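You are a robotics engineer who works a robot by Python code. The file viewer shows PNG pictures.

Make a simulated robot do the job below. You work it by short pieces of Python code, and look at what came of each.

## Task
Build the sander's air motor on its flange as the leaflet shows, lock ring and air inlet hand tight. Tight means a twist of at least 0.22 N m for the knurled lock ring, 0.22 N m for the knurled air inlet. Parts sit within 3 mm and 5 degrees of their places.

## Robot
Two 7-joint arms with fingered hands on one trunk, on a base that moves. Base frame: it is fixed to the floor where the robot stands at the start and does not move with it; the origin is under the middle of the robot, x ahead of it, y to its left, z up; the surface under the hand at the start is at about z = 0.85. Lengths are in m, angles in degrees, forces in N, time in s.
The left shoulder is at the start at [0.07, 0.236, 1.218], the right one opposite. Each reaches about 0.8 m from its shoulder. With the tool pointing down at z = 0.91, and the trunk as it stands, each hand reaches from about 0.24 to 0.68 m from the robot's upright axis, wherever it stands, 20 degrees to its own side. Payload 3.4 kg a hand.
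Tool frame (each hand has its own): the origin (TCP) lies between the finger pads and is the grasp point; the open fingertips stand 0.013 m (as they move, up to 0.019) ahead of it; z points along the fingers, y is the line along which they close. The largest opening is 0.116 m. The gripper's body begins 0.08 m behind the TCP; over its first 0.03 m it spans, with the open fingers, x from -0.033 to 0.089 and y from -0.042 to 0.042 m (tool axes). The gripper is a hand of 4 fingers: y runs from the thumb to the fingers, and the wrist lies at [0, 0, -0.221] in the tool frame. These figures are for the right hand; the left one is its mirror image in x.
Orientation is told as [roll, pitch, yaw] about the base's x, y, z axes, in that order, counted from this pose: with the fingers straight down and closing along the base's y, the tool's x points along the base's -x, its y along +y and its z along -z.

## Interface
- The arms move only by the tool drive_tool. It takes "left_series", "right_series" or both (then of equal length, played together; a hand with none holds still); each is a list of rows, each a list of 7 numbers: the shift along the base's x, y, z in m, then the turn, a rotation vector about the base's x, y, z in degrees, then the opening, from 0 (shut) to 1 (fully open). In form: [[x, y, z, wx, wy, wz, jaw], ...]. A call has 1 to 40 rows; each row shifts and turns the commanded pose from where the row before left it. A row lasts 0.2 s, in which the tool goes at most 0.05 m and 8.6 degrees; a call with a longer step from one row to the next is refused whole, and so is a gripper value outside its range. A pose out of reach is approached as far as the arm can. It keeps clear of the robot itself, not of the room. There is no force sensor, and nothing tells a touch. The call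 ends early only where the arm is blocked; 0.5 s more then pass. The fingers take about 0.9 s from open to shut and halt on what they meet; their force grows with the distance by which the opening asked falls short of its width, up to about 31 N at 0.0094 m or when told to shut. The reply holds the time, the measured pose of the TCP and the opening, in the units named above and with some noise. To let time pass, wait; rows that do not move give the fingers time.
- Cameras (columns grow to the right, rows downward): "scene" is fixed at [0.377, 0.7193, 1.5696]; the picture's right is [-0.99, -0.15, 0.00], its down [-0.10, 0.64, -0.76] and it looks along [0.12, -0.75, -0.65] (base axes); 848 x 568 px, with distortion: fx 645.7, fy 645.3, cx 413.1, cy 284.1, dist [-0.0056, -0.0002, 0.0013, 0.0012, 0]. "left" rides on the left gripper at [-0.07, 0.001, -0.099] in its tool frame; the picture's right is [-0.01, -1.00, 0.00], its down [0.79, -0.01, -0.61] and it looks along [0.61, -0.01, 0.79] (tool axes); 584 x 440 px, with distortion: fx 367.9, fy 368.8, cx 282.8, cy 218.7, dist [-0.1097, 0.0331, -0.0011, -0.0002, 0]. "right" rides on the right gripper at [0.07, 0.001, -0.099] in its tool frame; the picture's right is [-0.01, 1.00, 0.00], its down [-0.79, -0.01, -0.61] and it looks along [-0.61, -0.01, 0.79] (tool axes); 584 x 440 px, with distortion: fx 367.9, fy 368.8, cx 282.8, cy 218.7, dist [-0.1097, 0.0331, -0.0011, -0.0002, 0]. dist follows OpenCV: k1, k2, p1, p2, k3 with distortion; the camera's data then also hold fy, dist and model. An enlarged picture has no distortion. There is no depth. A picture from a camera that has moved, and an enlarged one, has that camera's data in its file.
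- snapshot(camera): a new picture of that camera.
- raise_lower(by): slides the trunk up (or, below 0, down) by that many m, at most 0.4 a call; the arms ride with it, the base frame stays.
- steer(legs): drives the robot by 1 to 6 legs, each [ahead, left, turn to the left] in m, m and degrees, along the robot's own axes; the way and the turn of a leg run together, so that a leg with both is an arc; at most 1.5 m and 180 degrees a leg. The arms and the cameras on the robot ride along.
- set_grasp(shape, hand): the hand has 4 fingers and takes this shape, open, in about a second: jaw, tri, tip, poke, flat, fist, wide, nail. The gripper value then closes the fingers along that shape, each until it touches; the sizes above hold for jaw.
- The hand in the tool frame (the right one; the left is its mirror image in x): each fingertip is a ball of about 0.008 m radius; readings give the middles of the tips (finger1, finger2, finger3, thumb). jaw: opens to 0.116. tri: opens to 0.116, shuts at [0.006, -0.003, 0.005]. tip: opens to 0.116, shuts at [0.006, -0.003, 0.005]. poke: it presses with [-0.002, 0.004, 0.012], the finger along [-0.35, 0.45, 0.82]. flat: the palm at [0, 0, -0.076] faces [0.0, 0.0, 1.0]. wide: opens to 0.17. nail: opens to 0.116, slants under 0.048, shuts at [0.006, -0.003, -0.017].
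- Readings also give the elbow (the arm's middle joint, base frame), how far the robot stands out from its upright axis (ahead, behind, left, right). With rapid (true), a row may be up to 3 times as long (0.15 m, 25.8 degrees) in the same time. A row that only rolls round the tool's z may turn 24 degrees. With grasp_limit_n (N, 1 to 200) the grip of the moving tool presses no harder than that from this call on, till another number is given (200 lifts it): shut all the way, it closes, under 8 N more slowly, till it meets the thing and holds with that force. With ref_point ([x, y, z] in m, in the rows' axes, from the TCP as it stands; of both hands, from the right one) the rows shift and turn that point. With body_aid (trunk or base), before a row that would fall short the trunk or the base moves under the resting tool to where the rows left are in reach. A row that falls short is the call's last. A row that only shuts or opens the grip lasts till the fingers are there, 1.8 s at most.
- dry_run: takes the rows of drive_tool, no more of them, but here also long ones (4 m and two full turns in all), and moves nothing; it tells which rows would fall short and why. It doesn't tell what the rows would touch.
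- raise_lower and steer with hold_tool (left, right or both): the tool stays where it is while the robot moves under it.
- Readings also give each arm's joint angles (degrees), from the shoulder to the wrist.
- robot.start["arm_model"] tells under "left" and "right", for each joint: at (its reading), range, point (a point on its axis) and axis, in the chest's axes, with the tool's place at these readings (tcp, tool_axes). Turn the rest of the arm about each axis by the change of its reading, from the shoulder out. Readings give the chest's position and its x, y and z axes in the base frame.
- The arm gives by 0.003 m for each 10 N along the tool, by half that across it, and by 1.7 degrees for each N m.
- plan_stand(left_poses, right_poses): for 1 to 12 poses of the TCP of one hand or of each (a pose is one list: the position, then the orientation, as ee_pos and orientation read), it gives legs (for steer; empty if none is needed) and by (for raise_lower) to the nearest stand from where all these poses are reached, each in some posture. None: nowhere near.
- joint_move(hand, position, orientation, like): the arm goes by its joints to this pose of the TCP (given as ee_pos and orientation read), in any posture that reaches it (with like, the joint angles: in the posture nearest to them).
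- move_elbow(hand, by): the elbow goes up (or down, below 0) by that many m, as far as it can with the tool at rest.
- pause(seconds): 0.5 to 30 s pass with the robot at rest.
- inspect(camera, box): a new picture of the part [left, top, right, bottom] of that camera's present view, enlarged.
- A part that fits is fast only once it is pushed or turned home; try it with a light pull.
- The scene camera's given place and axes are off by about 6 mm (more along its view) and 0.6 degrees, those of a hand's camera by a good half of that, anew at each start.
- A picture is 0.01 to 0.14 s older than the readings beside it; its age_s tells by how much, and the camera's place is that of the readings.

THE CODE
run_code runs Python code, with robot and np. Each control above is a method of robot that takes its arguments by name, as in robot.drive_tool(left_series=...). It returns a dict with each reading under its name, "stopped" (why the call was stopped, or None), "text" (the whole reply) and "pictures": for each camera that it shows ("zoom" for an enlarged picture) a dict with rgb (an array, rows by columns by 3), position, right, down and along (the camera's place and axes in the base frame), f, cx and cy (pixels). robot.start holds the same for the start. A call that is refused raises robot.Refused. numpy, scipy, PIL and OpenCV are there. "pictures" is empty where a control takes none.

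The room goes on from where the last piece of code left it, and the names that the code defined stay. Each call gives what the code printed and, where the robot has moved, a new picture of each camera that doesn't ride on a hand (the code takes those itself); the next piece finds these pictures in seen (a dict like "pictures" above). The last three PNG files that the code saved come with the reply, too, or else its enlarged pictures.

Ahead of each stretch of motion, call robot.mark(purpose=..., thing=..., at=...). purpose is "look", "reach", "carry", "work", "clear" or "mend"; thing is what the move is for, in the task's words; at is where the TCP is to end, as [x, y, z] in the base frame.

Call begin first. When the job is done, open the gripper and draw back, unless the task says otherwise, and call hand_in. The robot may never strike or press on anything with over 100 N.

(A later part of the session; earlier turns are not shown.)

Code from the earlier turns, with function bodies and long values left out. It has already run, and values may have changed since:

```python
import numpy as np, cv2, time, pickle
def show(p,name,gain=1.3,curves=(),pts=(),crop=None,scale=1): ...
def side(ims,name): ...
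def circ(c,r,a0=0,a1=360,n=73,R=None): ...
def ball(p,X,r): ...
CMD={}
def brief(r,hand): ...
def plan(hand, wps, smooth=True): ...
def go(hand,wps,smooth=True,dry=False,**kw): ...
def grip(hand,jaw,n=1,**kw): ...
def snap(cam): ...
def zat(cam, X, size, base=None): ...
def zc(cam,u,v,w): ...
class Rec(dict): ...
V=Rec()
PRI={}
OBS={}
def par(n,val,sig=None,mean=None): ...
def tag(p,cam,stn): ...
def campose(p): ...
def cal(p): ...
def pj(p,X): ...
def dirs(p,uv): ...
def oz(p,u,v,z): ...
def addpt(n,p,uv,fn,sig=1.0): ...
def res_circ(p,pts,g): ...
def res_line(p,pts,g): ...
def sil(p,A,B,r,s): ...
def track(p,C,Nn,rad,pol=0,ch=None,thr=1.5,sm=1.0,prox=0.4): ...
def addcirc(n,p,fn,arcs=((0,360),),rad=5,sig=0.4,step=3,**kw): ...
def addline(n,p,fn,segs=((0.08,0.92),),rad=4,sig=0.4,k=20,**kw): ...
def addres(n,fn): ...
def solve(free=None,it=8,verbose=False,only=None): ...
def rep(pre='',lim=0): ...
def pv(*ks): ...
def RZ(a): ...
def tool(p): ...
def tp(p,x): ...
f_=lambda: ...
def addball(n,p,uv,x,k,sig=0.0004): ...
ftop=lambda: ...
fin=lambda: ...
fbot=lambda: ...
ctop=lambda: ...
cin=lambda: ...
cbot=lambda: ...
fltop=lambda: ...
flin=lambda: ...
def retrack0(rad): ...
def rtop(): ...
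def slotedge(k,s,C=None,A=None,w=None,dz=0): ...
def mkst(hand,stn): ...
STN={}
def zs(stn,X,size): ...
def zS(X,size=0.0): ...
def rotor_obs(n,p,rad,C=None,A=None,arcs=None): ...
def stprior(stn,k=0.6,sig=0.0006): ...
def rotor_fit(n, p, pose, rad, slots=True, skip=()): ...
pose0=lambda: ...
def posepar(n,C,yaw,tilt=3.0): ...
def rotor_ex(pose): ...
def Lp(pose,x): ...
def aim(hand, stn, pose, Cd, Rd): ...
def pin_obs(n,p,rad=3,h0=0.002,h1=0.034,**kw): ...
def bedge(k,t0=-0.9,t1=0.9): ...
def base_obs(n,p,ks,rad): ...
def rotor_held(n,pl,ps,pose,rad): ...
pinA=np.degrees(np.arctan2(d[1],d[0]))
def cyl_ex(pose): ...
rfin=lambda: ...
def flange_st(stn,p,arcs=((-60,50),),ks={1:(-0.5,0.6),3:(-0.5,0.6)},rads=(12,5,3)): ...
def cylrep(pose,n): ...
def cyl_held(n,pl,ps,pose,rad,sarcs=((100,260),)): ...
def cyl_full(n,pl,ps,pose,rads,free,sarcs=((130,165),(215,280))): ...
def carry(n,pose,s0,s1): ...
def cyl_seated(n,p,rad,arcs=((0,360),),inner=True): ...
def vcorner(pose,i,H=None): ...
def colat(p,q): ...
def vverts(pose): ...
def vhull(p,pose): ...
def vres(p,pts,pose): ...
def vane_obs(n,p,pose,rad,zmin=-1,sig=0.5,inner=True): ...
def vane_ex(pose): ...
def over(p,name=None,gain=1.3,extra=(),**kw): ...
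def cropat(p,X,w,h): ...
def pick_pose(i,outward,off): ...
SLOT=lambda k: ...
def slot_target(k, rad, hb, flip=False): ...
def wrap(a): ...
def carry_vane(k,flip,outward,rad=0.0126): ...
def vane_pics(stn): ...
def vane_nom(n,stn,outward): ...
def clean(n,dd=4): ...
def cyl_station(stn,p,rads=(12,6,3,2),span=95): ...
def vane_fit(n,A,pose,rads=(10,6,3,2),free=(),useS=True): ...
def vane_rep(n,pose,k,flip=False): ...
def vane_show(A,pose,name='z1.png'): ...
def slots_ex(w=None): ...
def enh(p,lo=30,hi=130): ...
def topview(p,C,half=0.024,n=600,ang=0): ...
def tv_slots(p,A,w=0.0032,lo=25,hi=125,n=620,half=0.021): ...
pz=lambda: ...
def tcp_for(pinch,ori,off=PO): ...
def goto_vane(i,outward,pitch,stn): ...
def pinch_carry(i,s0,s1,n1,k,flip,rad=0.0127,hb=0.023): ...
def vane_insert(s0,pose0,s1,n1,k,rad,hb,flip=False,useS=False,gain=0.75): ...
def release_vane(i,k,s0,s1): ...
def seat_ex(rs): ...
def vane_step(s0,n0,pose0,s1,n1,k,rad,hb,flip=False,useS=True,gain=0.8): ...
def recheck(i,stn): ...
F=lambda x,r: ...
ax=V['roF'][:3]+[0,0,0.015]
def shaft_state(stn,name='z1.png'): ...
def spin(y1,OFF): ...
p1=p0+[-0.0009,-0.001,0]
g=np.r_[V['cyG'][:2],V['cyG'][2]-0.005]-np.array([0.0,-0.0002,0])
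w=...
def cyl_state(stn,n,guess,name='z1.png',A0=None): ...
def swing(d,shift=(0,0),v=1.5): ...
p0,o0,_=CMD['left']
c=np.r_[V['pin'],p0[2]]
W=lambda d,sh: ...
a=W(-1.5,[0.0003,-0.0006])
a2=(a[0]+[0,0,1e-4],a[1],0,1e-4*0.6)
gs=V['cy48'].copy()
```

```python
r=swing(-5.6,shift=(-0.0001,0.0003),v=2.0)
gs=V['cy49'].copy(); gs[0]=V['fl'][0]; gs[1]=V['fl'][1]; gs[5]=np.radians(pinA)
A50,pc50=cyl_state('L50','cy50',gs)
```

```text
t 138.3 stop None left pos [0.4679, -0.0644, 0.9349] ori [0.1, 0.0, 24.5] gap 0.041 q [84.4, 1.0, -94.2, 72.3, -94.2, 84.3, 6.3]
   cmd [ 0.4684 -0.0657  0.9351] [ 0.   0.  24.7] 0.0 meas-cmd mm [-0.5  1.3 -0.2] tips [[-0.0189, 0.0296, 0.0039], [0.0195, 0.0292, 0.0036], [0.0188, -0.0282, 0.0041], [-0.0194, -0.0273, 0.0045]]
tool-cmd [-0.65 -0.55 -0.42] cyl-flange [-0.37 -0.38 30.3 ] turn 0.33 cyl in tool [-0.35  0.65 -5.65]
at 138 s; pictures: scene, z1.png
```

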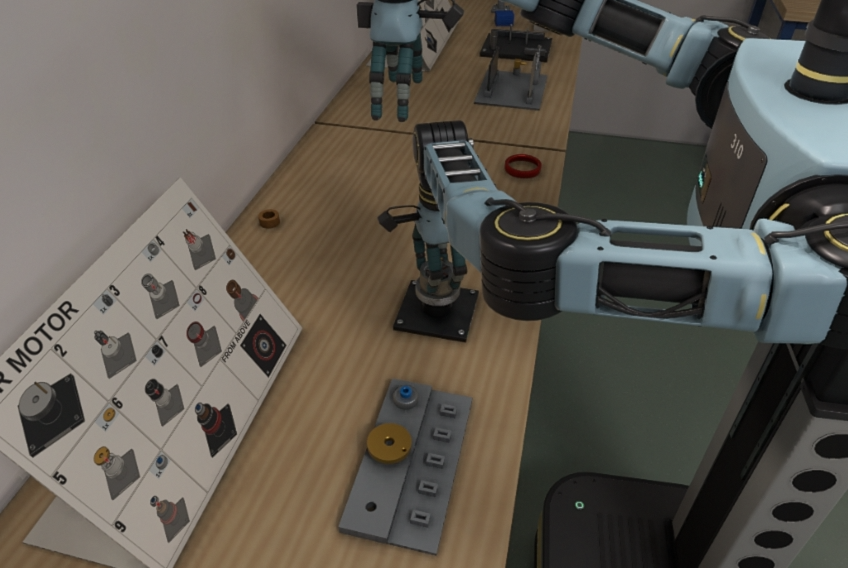

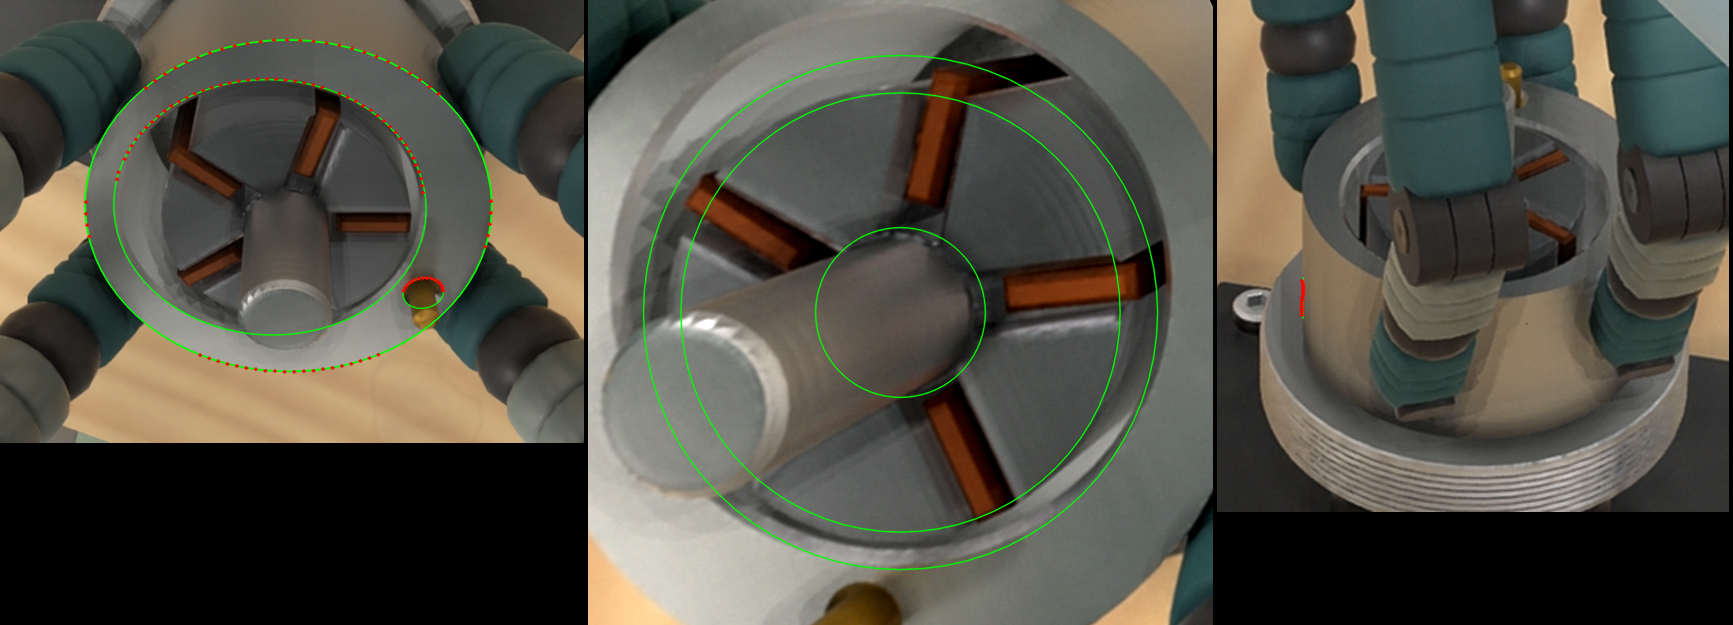

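```python
p0,o0,_=CMD['left']; p1=p0+[0.0003,0.0004,0]
OFFF=np.array([-0.0002,-0.0002,0.0]); ori=np.array([0,4.8,o0[2]]); g=tcp_for(ax,ori)-OFFF
robot.mark(purpose='mend',thing='rotor',at=list(g))
w=[(p1,None,0,0.0005),(p1,None,0.55,0.001),(p1+[0,0,0.001],None,0.55,0.002),(p1+[0,0,0.027],None,0.55,0.012),(g+[0,0,0.002],ori,0.5,0.01),(g,ori,0.15,0.004)]
r=go('left',w)
A51,e=shaft_state('L51')
```

```text
t 142.4 stop None left pos [0.4512, -0.072, 0.96] ori [0.0, 4.6, 24.5] gap 0.0172 q [85.4, 1.9, -90.9, 73.9, -89.8, 87.0, 6.5]
   cmd [ 0.4514 -0.0726  0.9606] [ 0.   4.8 24.7] 0.15 meas-cmd mm [-0.2  0.6 -0.6] tips [[-0.0192, 0.0167, 0.0045], [0.0184, 0.0163, 0.0042], [0.0187, -0.0159, 0.0051], [-0.0185, -0.0171, 0.0042]]
tool-cmd [ 0.42  0.1  -0.02] pinch-axis [0.66 0.28 0.06] shaft lean at pinch mm [-0.08 -0.32] shaft in pinch (tool x,y) [ 0.82 -0.3 ]
at 142 s; pictures: scene, z1.png
```

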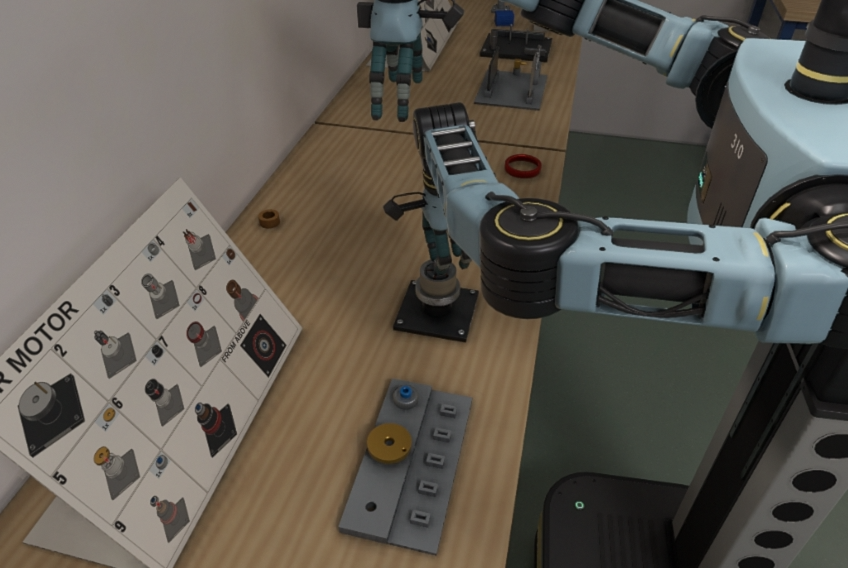

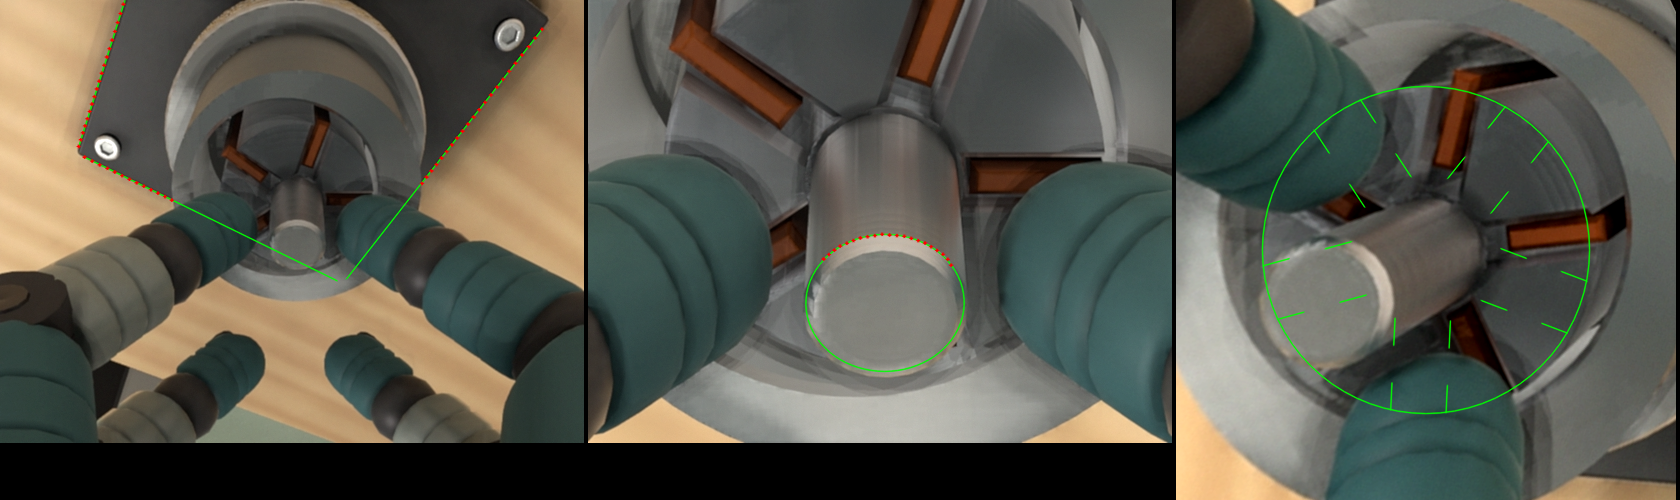

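```python
r=grip('left',0.0,n=2,grasp_limit_n=3.5)
p0,o0,_=CMD['left']; c=np.r_[V['fl'][:2]+[-0.0001,-0.0003]-[0.0003,0.0001],p0[2]]
w=[(c+RZ(np.radians(d))@(p0-c),o0+[0,0,d],0,0.01,7.0) for d in np.linspace(0,-30,6)[1:]]
robot.mark(purpose='mend',thing='rotor',at=list(w[-1][0])); r=go('left',w)
A52,e=shaft_state('L52')
```

```text
t 143.8 stop None left pos [0.4511, -0.072, 0.96] ori [0.0, 4.6, 24.5] gap 0.0059 q [85.4, 1.9, -90.9, 73.9, -89.8, 87.0, 6.5]
   cmd [ 0.4514 -0.0726  0.9606] [ 0.   4.8 24.7] 0.0 meas-cmd mm [-0.3  0.6 -0.6] tips [[-0.0194, 0.0114, 0.0046], [0.0187, 0.0058, 0.0043], [0.019, -0.006, 0.004], [-0.0195, -0.0126, 0.0056]]
t 145.6 stop None left pos [0.4497, -0.0636, 0.9606] ori [0.1, 4.8, -5.3] gap 0.0059 q [85.8, 1.6, -91.4, 73.5, -89.3, 89.1, -23.4]
   cmd [ 0.4501 -0.0635  0.9606] [ 0.   4.8 -5.3] 0.0 meas-cmd mm [-0.4 -0.1  0. ] tips [[-0.0194, 0.0114, 0.0046], [0.0187, 0.0058, 0.0043], [0.019, -0.006, 0.004], [-0.0195, -0.0116, 0.0039]]
tool-cmd [ 0.2  -0.59  0.22] pinch-axis [ 0.65 -0.7   0.23] shaft lean at pinch mm [-0.42 -0.35] shaft in pinch (tool x,y) [0.95 0.25]
at 146 s; pictures: scene, z1.png
```

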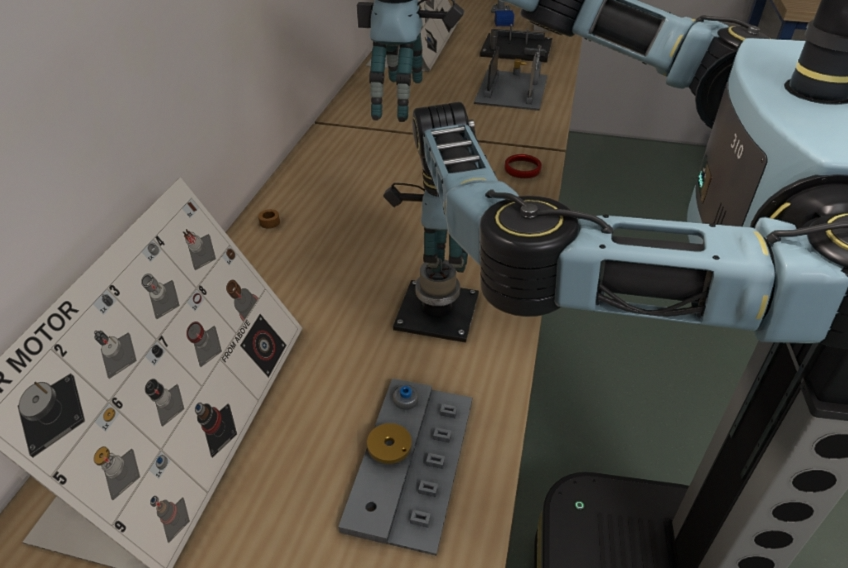

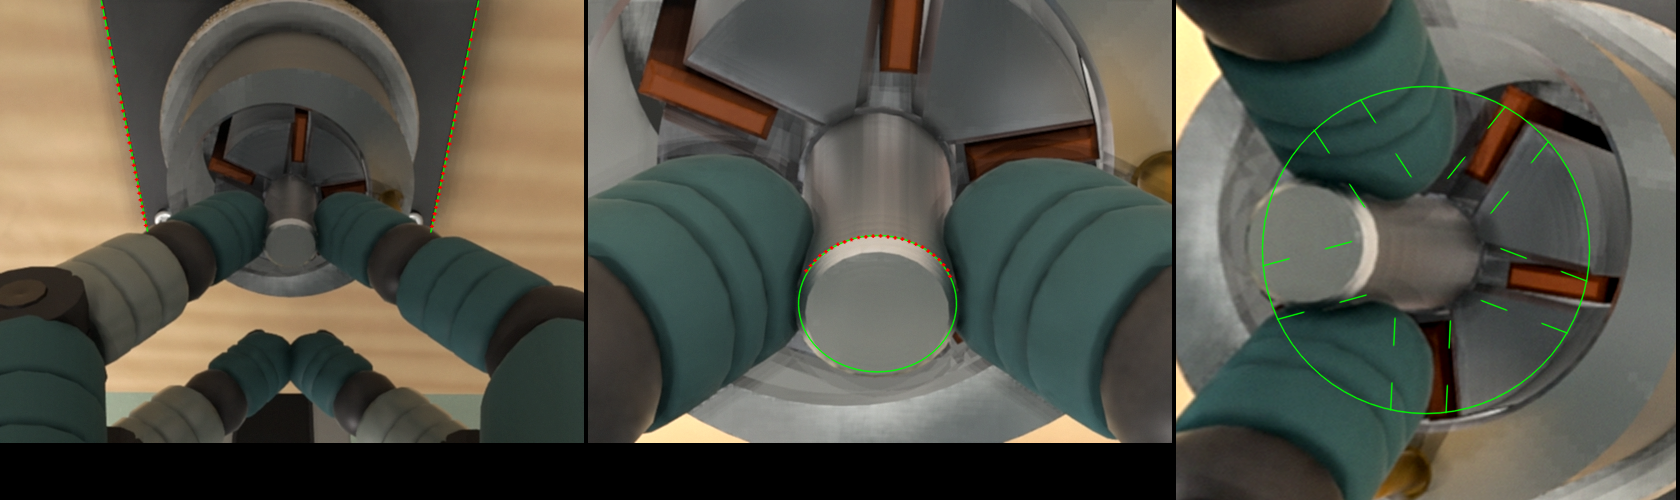

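```python
p0,o0,_=CMD['left']; c=np.r_[V['fl'][:2]+[-0.0001,-0.0002]-[0.0002,-0.0003],p0[2]]
w=[(c+RZ(np.radians(d))@(p0-c),o0+[0,0,d],0,0.01,7.0) for d in np.linspace(0,-18,4)[1:]]
robot.mark(purpose='mend',thing='rotor',at=list(w[-1][0])); r=go('left',w)
A53,e=shaft_state('L53')
```

```text
t 147.0 stop None left pos [0.4511, -0.0585, 0.9595] ori [0.0, 5.0, -23.3] gap 0.0045 q [86.2, 1.4, -92.0, 73.3, -89.6, 90.1, -41.4]
   cmd [ 0.4514 -0.058   0.9606] [  0.    4.8 -23.3] 0.0 meas-cmd mm [-0.3 -0.5 -1.1] tips [[-0.0194, 0.0114, 0.0046], [0.0187, 0.0058, 0.0043], [0.019, -0.006, 0.004], [-0.0186, -0.012, 0.0053]]
tool-cmd [ 0.22 -0.58 -0.37] pinch-axis [ 0.54 -0.86 -0.45] shaft lean at pinch mm [-0.04 -0.41] shaft in pinch (tool x,y) [0.64 0.21]
at 147 s; pictures: scene, z1.png
```

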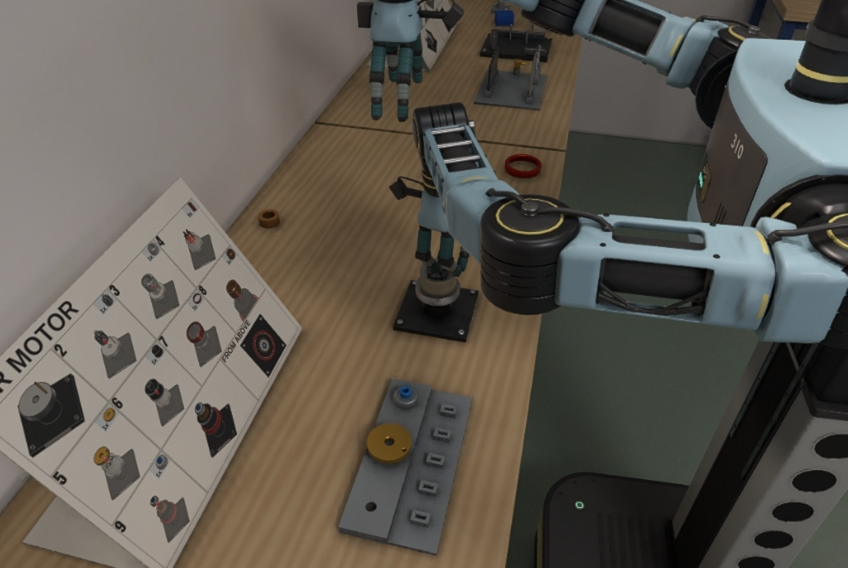

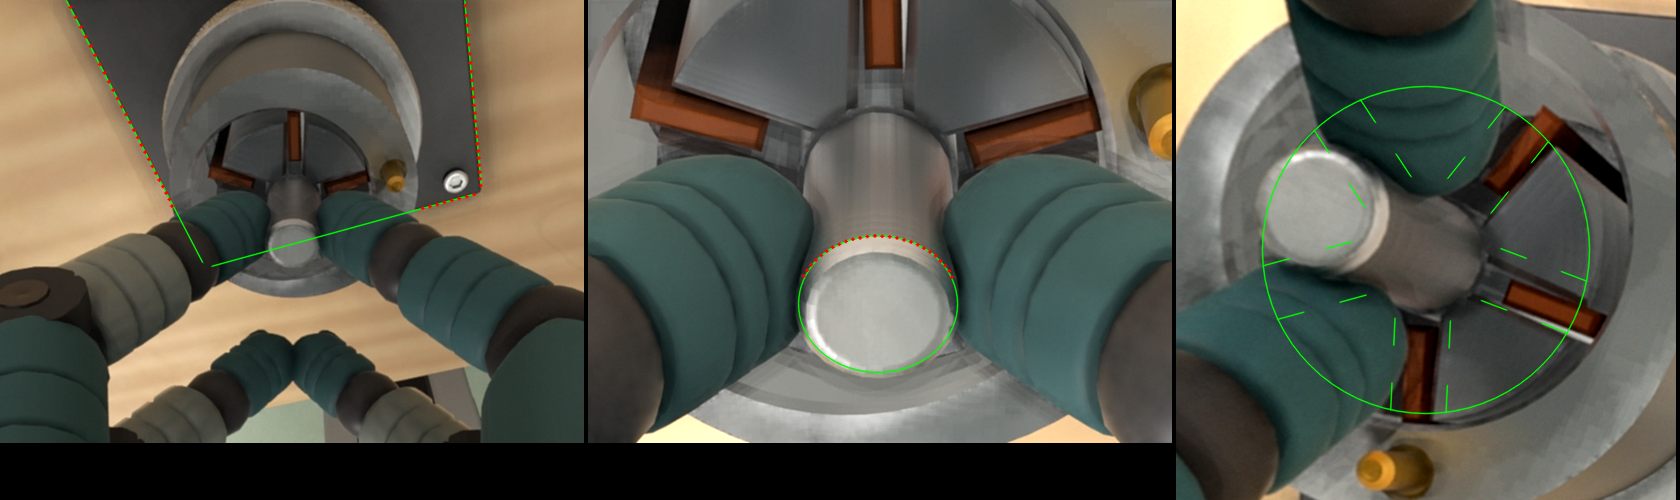

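```python
p0=CMD['left'][0].copy()
robot.mark(purpose='clear',thing='rotor',at=list(p0+[0,0,0.03]))
r=go('left',[(p0,None,0.2,0.01),(p0+[0,0,0.001],None,0.3,0.002),(p0+[0.0,0.002,0.028],[0,0,-28],0.6,0.018)])
gs=V['cy50'].copy()
A54,pc54=cyl_state('L54','cy54',gs)
p=zs('L54',V['roF'][:3],0.055); A54['ro']=p
VS={}
def seat_fit(tagn,pl,ps,r0,A0,rads=(6,4,2)):
    out=[]
    for k in range(5):
        n=f'{tagn}{k}'; a=np.radians(A0+72*k); pose=posepar(n,V['roF'][:3]+RZ(a)@[r0[k],0,-0.0003],np.degrees(a),tilt=0.5); PRI[n][1][:3]=[0.002,0.002,0.0002]; PRI[n][1][5]=0.05
        out.append(pose)
    return out
half=0.023;N=920; f=lambda P:np.c_[(P[:,0]+half)/(2*half)*(N-1),(half-P[:,1])/(2*half)*(N-1)]
ims=[]
for q,hi in((p,150),(A54['S'],110)):
    ims.append(show(enh({'rgb':topview(q,V['roF'][:3]-[0,0,0.0008],half,N)},10,hi),None,1,curves=[f(circ([0,0,0],r_)) for r_ in(0.0068,0.0098,0.0176,0.0206)]))
side(ims,'z2.png')
```

```text
t 148.7 stop None left pos [0.4501, -0.0561, 0.9883] ori [-0.2, 0.0, -28.0] gap 0.0677 q [89.1, 5.2, -90.4, 81.1, -90.9, 89.2, -42.0]
   cmd [ 0.4514 -0.056   0.9886] [  0.   0. -28.] 0.6 meas-cmd mm [-1.3 -0.1 -0.3] tips [[-0.0189, 0.0424, 0.004], [0.019, 0.0423, 0.004], [0.0188, -0.0422, 0.0053], [-0.0191, -0.0432, 0.0045]]
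tool-cmd [-0.28 -0.8   0.13] cyl-flange [-0.11 -0.36 30.07] turn 0.16 cyl in tool [-18.99   0.45  48.64]
at 149 s; pictures: scene, z1.png, z2.png
```

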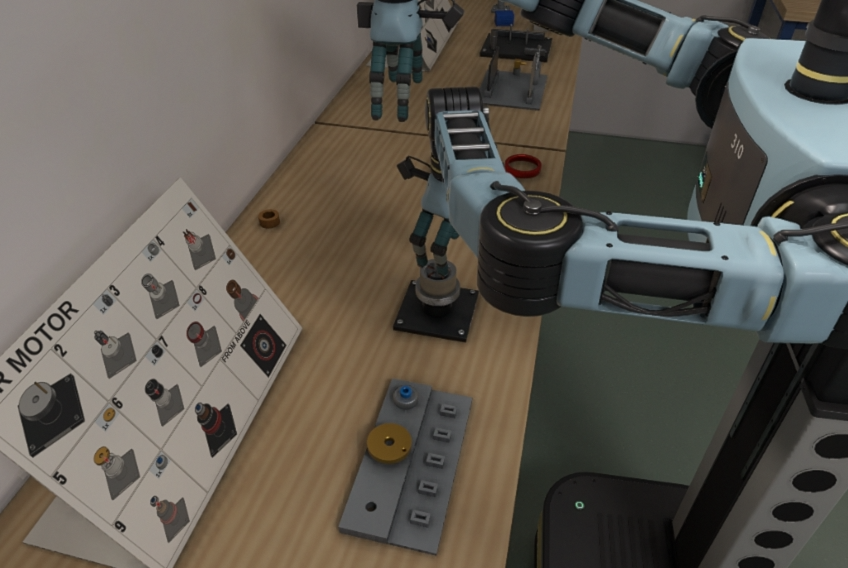

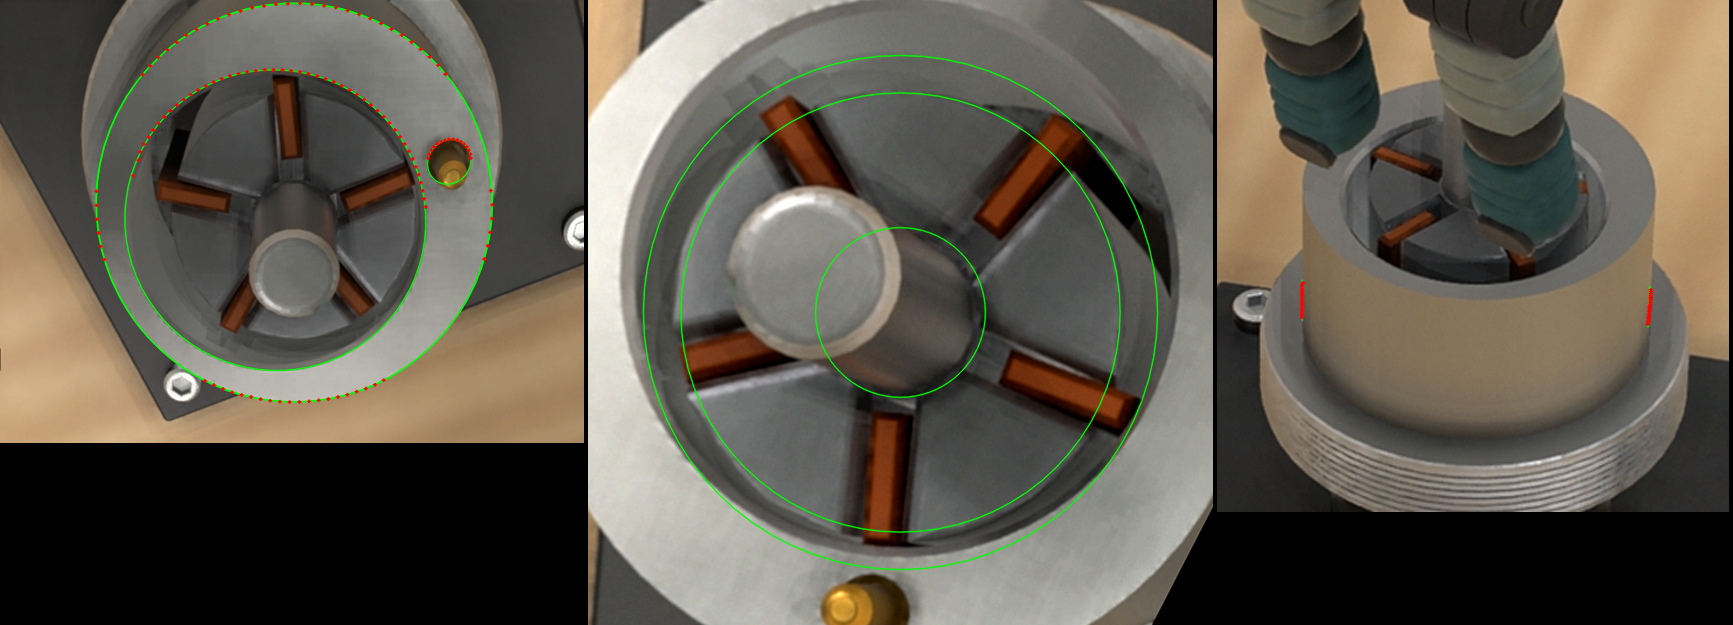

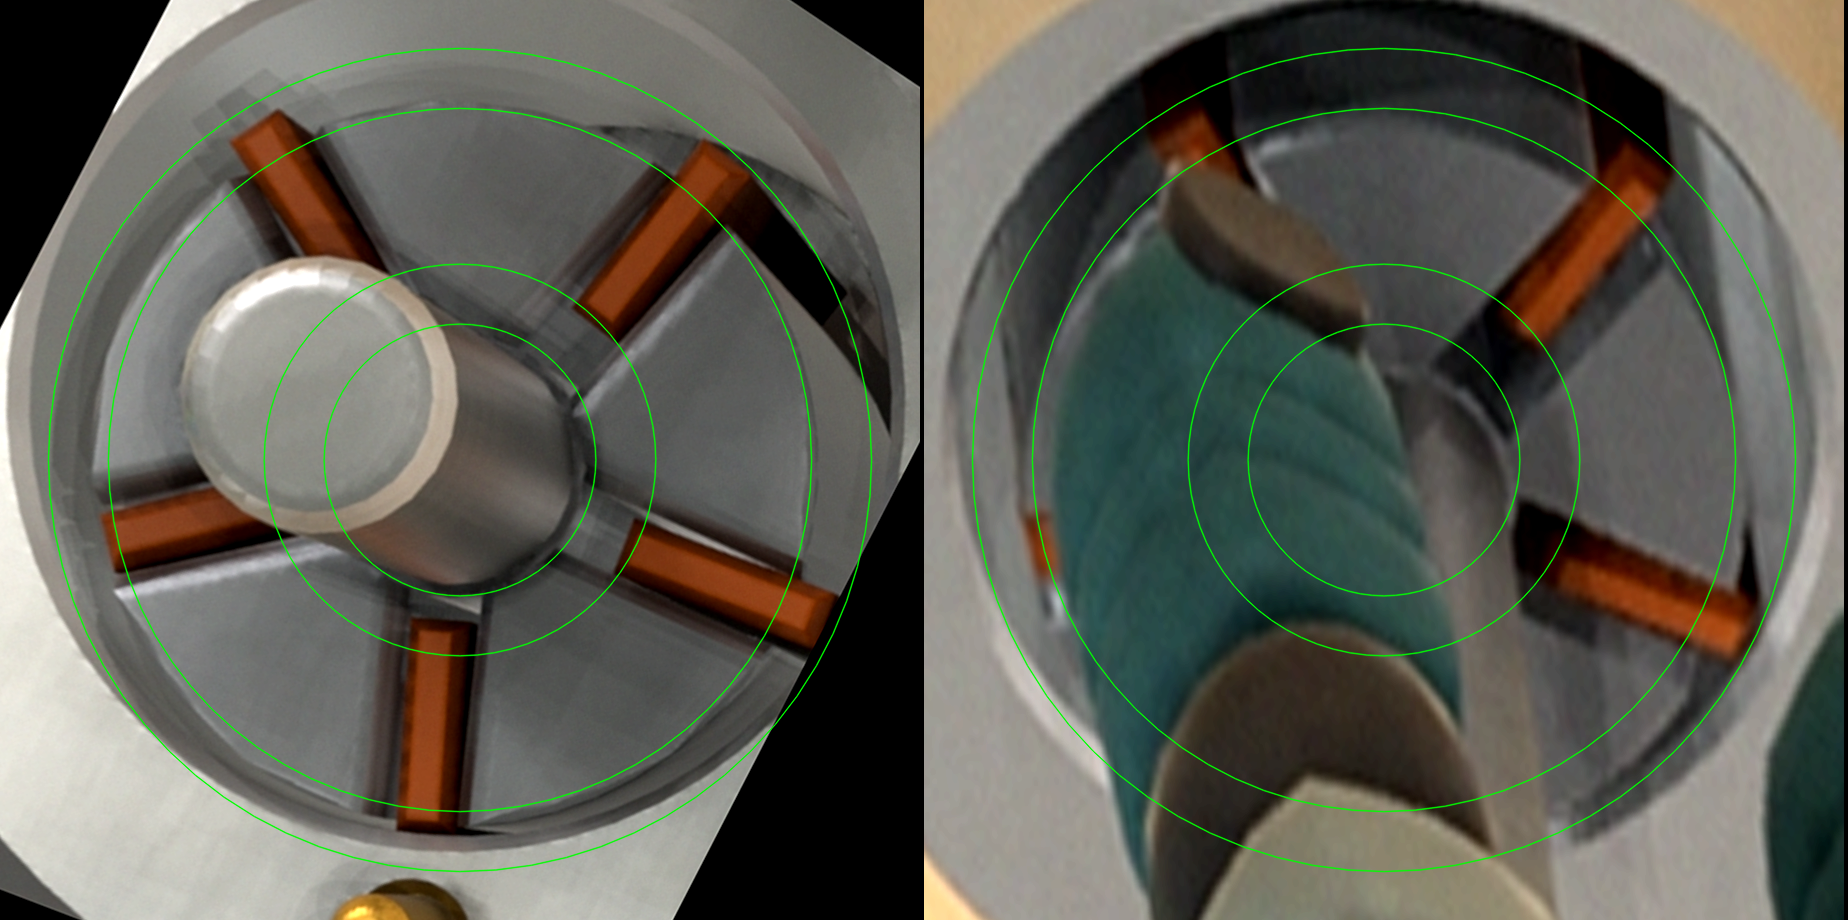

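```python
d=V['plh'][:2]-V['plc']; plA=np.degrees(np.arctan2(d[1],d[0])); print(V['plc'],V['plh'],plA,np.linalg.norm(d))
ypk=-100.; g=np.r_[V['plc'],V['plh'][2]-0.003+0.0048]-np.array([0.0,0.0005,-0.0007])
robot.mark(purpose='reach',thing='end plate',at=list(g))
p0=CMD['left'][0]
w=[(p0+[0.008,0.08,0.003],-55,0.6,0.04),(g+[-0.003,-0.02,0.075],ypk+4,0.6,0.04),(g+[0,0,0.04],ypk,0.6,0.03)]
go('left',w+[(g,ypk,0.55,0.02)],dry=True); r=go('left',w)
b=mkst('left','L55'); stprior('L55',0.7,0.001); A55={'pl':zs('L55',np.r_[V['plc'],0.883],0.095)}
for rad in(14,6,3,2):
    addcirc('pl_top_L55',A55['pl'],ftop,rad=rad,pol=-1,prox=0.1); addcirc('pl_in_L55',A55['pl'],fin,rad=min(rad,4),step=8,pol=1,arcs=((-190,-10),)); solve(free=['st_L55'])
par('plhr',0.0031,0.0005)
addcirc('pl_h_L55',A55['pl'],lambda:(V['plh'],V['plhr'][0]),rad=3,step=10,pol=1,arcs=((-190,-10),)); addcirc('pl_b_L55',A55['pl'],fbot,rad=3,pol=-1,ch=(1,0,-1),arcs=((-150,-50),))
solve(free=['st_L55','plh','plhr','plt','plR','plr']); rep('pl_',0); pv('plh','plhr','plt','plR','plr')
off=tool(b)[0]-STN['L55']['cmd'][0]; print('true-cmd',off*1e3)
side([show(b,None,1),over(A55['pl'],gain=1)],'z1.png')
```

```text
[0.4929 0.2243] [0.4711 0.2344 0.8807] 155.27908354076473 0.023947448703511398
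14 rows: every row is in reach
t 152.2 stop None left pos [0.4921, 0.2234, 0.9227] ori [-0.1, 0.3, -100.1] gap 0.0686 q [82.9, 49.8, -93.6, 97.2, -96.0, 81.8, -142.1]
   cmd [0.4929 0.2238 0.9232] [   0.    0. -100.] 0.6 meas-cmd mm [-0.8 -0.4 -0.5] tips [[-0.0193, 0.0425, 0.0033], [0.0188, 0.0425, 0.0054], [0.0188, -0.0426, 0.0048], [-0.0191, -0.0432, 0.0045]]
pl_top_S:n98 -0.12/0.21; pl_in_S:n22 +0.09/0.16; pl_top_L1:n120 +0.07/0.09; pl_in_L1:n45 -0.05/0.07; pl_bot_S:n43 -0.11/0.11; pl_top_L2:n70 +0.08/0.09; pl_in_L2:n43 -0.01/0.10; pl_top_L3:n28 -0.13/0.14; pl_in_L3:n19 -0.06/0.19; pl_bot_L3:n23 +0.12/0.13; pl_top_L55:n118 +0.01/0.08; pl_in_L55:n19 -0.07/0.39; pl_h_L55:n18 +0.01/0.11; pl_b_L55:n33 +0.00/0.18
plh [471.16 234.35 880.73] +- [0.05 0.08 0.02]
plhr [3.09] +- [0.05]
plt [8.14] +- [0.05]
plR [29.17] +- [0.01]
plr [7.05] +- [0.01]
true-cmd [ 0.2841  0.7613 -0.6607]
at 152 s; pictures: scene, z1.png
```

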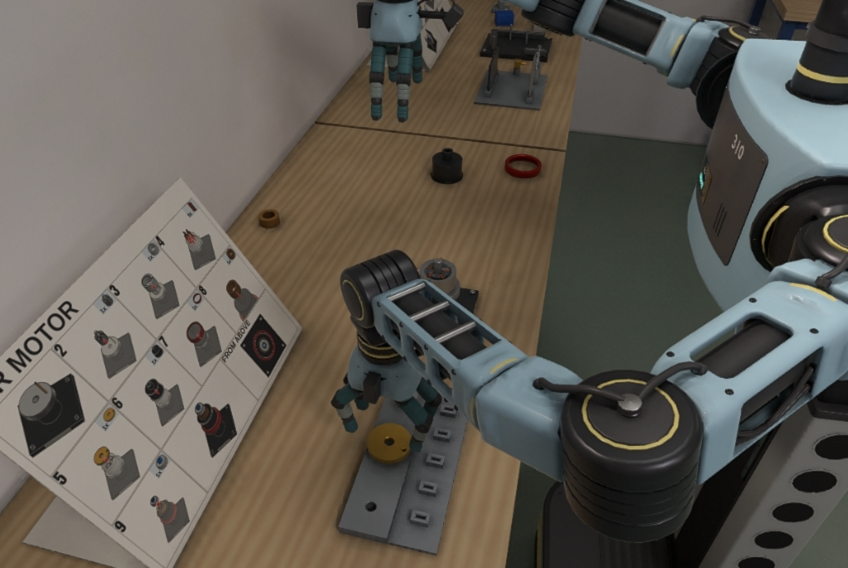

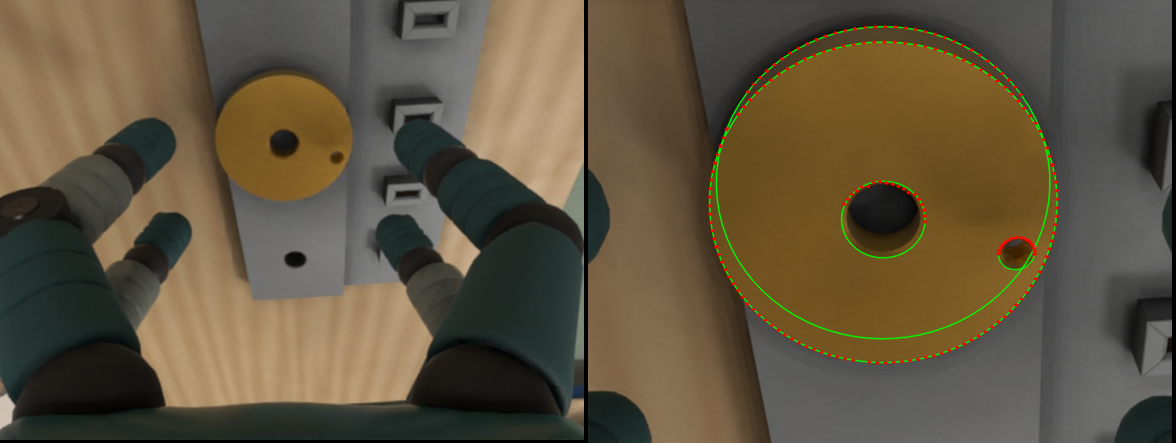

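```python
g=np.r_[V['plc'],0.8812-0.0032+0.0048]-off
r=go('left',[(g,ypk,0.52,0.016)])
r=grip('left',0.0,grasp_limit_n=14)
b=mkst('left','L56'); stprior('L56',0.7,0.001); A56={'pl':zs('L56',np.r_[V['plc'],0.879],0.095)}
side([show(b,None,1),over(A56['pl'],gain=1,extra=[circ(*ftop()),circ(*fbot())])],'z1.png')
```

```text
t 153.7 stop None left pos [0.4921, 0.223, 0.8839] ori [-0.1, 0.3, -100.1] gap 0.06 q [79.0, 48.3, -95.2, 94.8, -98.8, 77.4, -142.3]
   cmd [0.4926 0.2236 0.8835] [   0.    0. -100.] 0.52 meas-cmd mm [-0.5 -0.6  0.4] tips [[-0.0201, 0.038, 0.0044], [0.0192, 0.0377, 0.0053], [0.0187, -0.0376, 0.0048], [-0.0187, -0.0374, 0.0038]]
t 155.1 stop None left pos [0.492, 0.2232, 0.8834] ori [-0.1, 0.3, -100.1] gap 0.0414 q [79.0, 48.4, -95.3, 94.8, -98.9, 77.4, -142.3]
   cmd [0.4926 0.2236 0.8835] [   0.    0. -100.] 0.0 meas-cmd mm [-0.6 -0.4 -0.1] tips [[-0.0186, 0.0278, 0.0041], [0.0189, 0.0289, 0.0043], [0.0191, -0.0282, 0.006], [-0.0183, -0.0279, 0.0034]]
at 155 s; pictures: scene, z1.png
```

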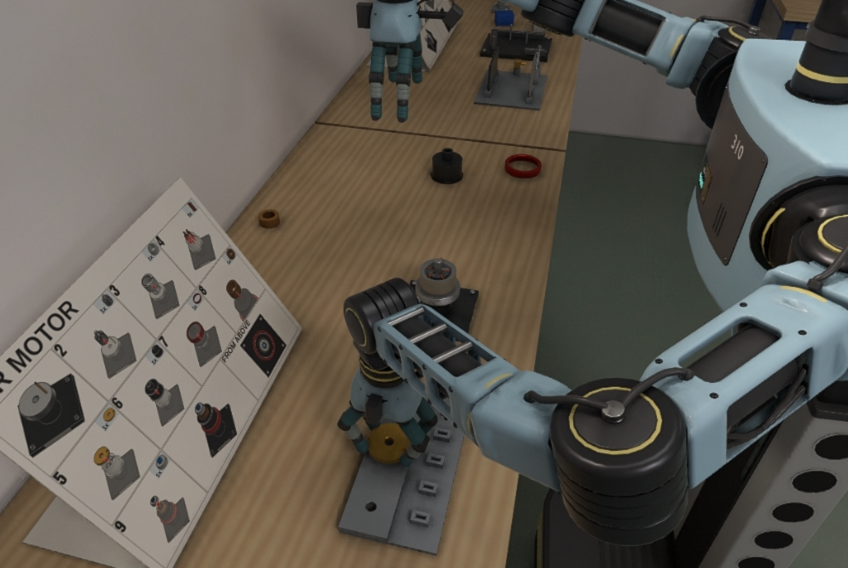

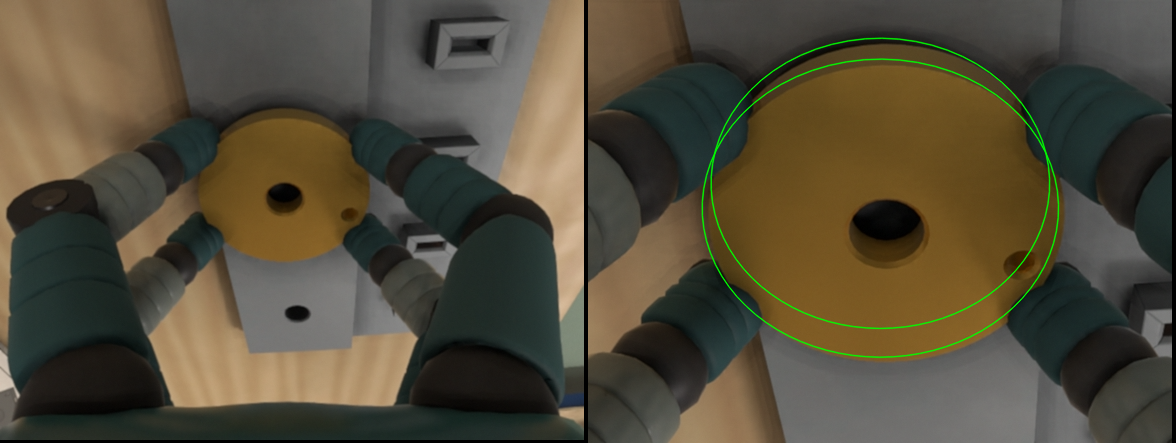

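```python
d=V['plh'][:2]-V['plc']; plA=np.degrees(np.arctan2(d[1],d[0])); ypl=ypk+(pinA+360-plA)
H=np.r_[V['fl'][:2]+[0.0003,0.0004],0.977]
robot.mark(purpose='carry',thing='end plate',at=list(H-[0,0,0.027]))
w=[(g+[0,0,0.012],ypk,0,0.008),(g+[0,0,0.035],ypk,0,0.02),([0.483,0.11,0.985],ypk+50,0,0.04),(H+[0.002,0.025,0.012],ypl-3,0,0.04),(H,ypl,0,0.012)]
go('left',w,dry=True); r=go('left',w)
def base_station(hand,stn,arc=50,fl=True):
    b=mkst(hand,stn); stprior(stn,0.7,0.001); A={'fl':zs(stn,V['fl']+[0.0,0,-0.01],0.18)}
    o,_=campose(b); az=np.degrees(np.arctan2(*(o-V['fl'])[1::-1])); A['az']=az
    for rad in(10,5,3,2):
        for k in range(4):
            m=f'bs_{stn}_{k}'; addline(m,A['fl'],lambda k=k:bedge(k,-0.95,0.95),rad=rad,thr=6,prox=0.1,k=40,segs=((0,1),))
            if m in OBS:
                o_=OBS[m]; U=pj(A['fl'],np.array(o_['fn']())); d=(U[1]-U[0])/np.linalg.norm(U[1]-U[0]); nn=np.array([-d[1],d[0]]); nn*=np.sign(nn@(U[0]-pj(A['fl'],np.r_[V['fl'][:2],V['bsz']])[0]))
                pts=o_['pts']; ci=colat(A['fl'],pts-4*nn); co=colat(A['fl'],pts+5*nn); ok=(co[:,0]>1.25*co[:,2])&(co[:,0]>1.5*ci[:,0])&(abs(ci[:,0]-ci[:,1])<0.15*ci[:,1]+2)
                if ok.sum()<4 or (RZ(V['bsA'][0]+k*np.pi/2)[:,0]@(o-V['fl'])>0.058): OBS.pop(m)
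                else: pts=pts[ok]; o_['pts']=pts; o_['res']=lambda o_=o_,pts=pts:res_line(o_['p'],pts,o_['fn']()); o_['w']=2.5*min(1,np.sqrt(3/len(pts)))
        if fl: addcirc('fl_top_'+stn,A['fl'],fltop,rad=min(rad,8),arcs=((az-arc,az+arc),),pol=1,ch=(1,0,-1.2),prox=0.1)
        solve(free=['st_'+stn])
    rep('bs_'+stn); rep('fl_top_'+stn); print('tool-cmd',np.round((tool(b)[0]-STN[stn]['cmd'][0])*1e3,2)); return b,A
def plate_held(n,A,pose,rads=(10,5,3,2),S=True,free=()):
    F=lambda x,r:(lambda:(Lp(pose,x),r,pose()[1])); a=A['az']-np.degrees(V[n][5]); p=A['pl']; Y=(1,0.3,-1.6)
    for rad in rads:
        addcirc(n+'_t',p,F([0,0,0],0.029),rad=min(rad,6),arcs=((a-42,a+42),),pol=-1,prox=0.2)
        addcirc(n+'_t2',p,F([0,0,0],0.029),rad=rad,arcs=((a+145,a+215),(a+82,a+98),(a-98,a-82)),pol=-1,ch=Y,prox=0.2)
        addcirc(n+'_b',p,F([0,0,-0.008],0.029),rad=rad,arcs=((a-40,a+40),),pol=-1,ch=Y,prox=0.2)
        if rad<6:
            addcirc(n+'_i',p,F([0,0,0],0.0070),rad=rad,arcs=((a-80,a+80),),step=8); addcirc(n+'_h',p,F([0.0238,0,0],0.00307),rad=rad,arcs=((a-80,a+80),),step=10)
        if S and rad<4:
            s=96-np.degrees(V[n][5]); addcirc(n+'_S',A['S'],F([0,0,-0.008],0.029),rad=3,arcs=((s-85,s+85),),pol=-1,ch=Y,thr=3); clean(n+'_S',5)
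        solve(free=[n]+list(free))
    rep(n); print('plate bottom-flange',np.round((Lp(pose,[0,0,-0.008])-V['fl'])*1e3,2),'hole-pin',np.round((Lp(pose,[0.0238,0,-0.008])[:2]-V['pin'])*1e3,2),np.round(np.degrees(V[n][3:]),2))
    side([over(A['fl'],gain=1.2),over(p,gain=1.2),over(A['S'],gain=1.5,crop=cropat(A['S'],pose()[0]-[0,0,0.02],330,330),scale=1.7)],'z1.png')
b,A57=base_station('left','L57',arc=45)
A57['pl']=zs('L57',tp(b,[0,0,0.004]),0.09); A57['S']=zS(V['fl']+[0,0,0.05])
pp57=posepar('pl57',tp(b,[0.0005,-0.0005,0.001]),pinA,tilt=2)
plate_held('pl57',A57,pp57)
```

```text
21 rows: every row is in reach
t 160.6 stop None left pos [0.4672, -0.0638, 0.9777] ori [-0.1, 0.2, 9.6] gap 0.0414 q [85.4, 1.9, -88.5, 74.0, -94.9, 90.0, -8.3]
   cmd [ 0.4685 -0.0647  0.977 ] [0.     0.     9.5984] 0.0 meas-cmd mm [-1.3  0.9  0.7] tips [[-0.0186, 0.0278, 0.0041], [0.0189, 0.0289, 0.0043], [0.0191, -0.0282, 0.006], [-0.0194, -0.0272, 0.0041]]
bs_L57_1:n26 +0.09/0.11; bs_L57_3:n21 -0.04/0.04
fl_top_L57:n30 -0.00/0.30
tool-cmd [-0.86 -0.46 -0.23]
pl57_t:n4 +0.53/1.83; pl57_t2:n33 -0.03/0.25; pl57_b:n26 +0.33/0.38; pl57_i:n17 -0.48/0.61; pl57_h:n16 +0.09/0.25; pl57_S:n15 +0.42/0.42
plate bottom-flange [-0.59 -0.15 57.51] hole-pin [-0.52 -0.07] [ -0.14  -1.29 -95.1 ]
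at 161 s; pictures: scene, z1.png
```

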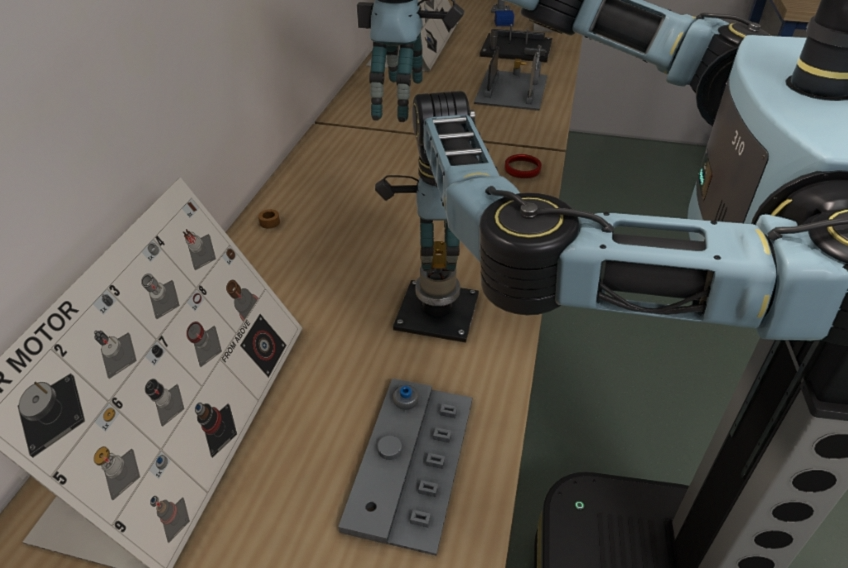

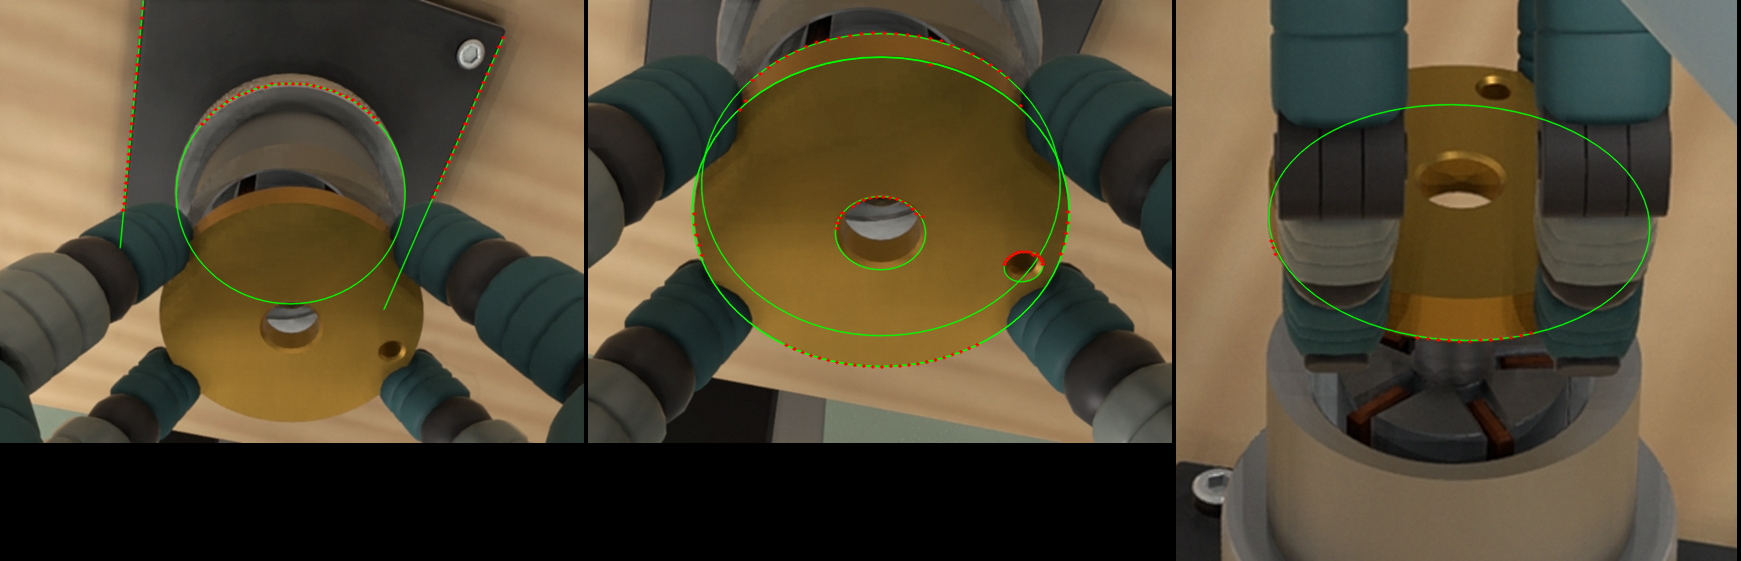

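```python
def plate_held(n,A,pose,rads=(5,3,2),S=True,free=(),inner=True):
    F=lambda x,r:(lambda:(Lp(pose,x),r,pose()[1])); a=A['az']-np.degrees(V[n][5]); p=A['pl']; Y=(1,0.3,-1.6); s=96-np.degrees(V[n][5])
    for rad in rads:
        addcirc(n+'_t',p,F([0,0,0],0.029),rad=rad+2,arcs=((a-40,a+40),),pol=1,ch=(1,-1.2,0),prox=0.2,thr=0.5)
        addcirc(n+'_t2',p,F([0,0,0],0.029),rad=rad,arcs=((a+145,a+215),(a+82,a+98),(a-98,a-82)),pol=-1,ch=Y,prox=0.2)
        addcirc(n+'_b',p,F([0,0,-0.008],0.029),rad=rad,arcs=((a-40,a+40),),pol=-1,ch=Y,prox=0.2)
        if inner: addcirc(n+'_i',p,F([0,0,0],0.0070),rad=rad,arcs=((a-60,a+60),),step=8,pol=1,ch=Y)
        addcirc(n+'_h',p,F([0.0238,0,0],0.00307),rad=rad,arcs=((a-80,a+80),),step=10,pol=1)
        if S:
            addcirc(n+'_S',A['S'],F([0,0,-0.008],0.029),rad=3,arcs=((s-14,s+18),),pol=-1,ch=Y,thr=3)
            addcirc(n+'_St',A['S'],F([0,0,0],0.029),rad=3,arcs=((s+165,s+192),),pol=-1,ch=Y,thr=2)
            addcirc(n+'_Sn',A['S'],F([0,0,0],0.029),rad=3,arcs=((s-14,s+18),),pol=1,ch=(1,-0.7,0),thr=1)
            if inner: addcirc(n+'_Si',A['S'],F([0,0,0],0.0070),rad=3,arcs=((s+80,s+280),),step=8,pol=-1)
            addcirc(n+'_Sh',A['S'],F([0.0238,0,0],0.00307),rad=3,arcs=((s-80,s+80),),step=12,pol=1)
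        solve(free=[n]+list(free))
    rep(n); print('plate bottom-flange',np.round((Lp(pose,[0,0,-0.008])-V['fl'])*1e3,2),'hole-pin',np.round((Lp(pose,[0.0238,0,-0.008])[:2]-V['pin'])*1e3,2),np.round(np.degrees(V[n][3:]),2))
    side([over(p,gain=1.3,crop=(70,0,520,400),scale=1.7),over(A['S'],gain=1.5,crop=cropat(A['S'],pose()[0]-[0,0,0.01],260,260),scale=2.6)],'z1.png')
plate_held('pl57',A57,pp57,free=['st_L57'])
```

```text
pl57_t:n25 +0.46/0.65; pl57_t2:n32 -0.41/0.41; pl57_b:n26 -0.01/0.30; pl57_i:n12 -0.91/0.91; pl57_h:n12 +0.13/0.26; pl57_S:n10 +0.17/0.23; pl57_St:n9 -0.12/0.14; pl57_Sn:n10 +0.03/0.19; pl57_Si:n21 +0.05/0.22; pl57_Sh:n13 -0.29/0.29
plate bottom-flange [-0.56  0.02 57.42] hole-pin [-0.6   0.11] [  0.1   -0.95 -95.36]
at 161 s; pictures: z1.png
```

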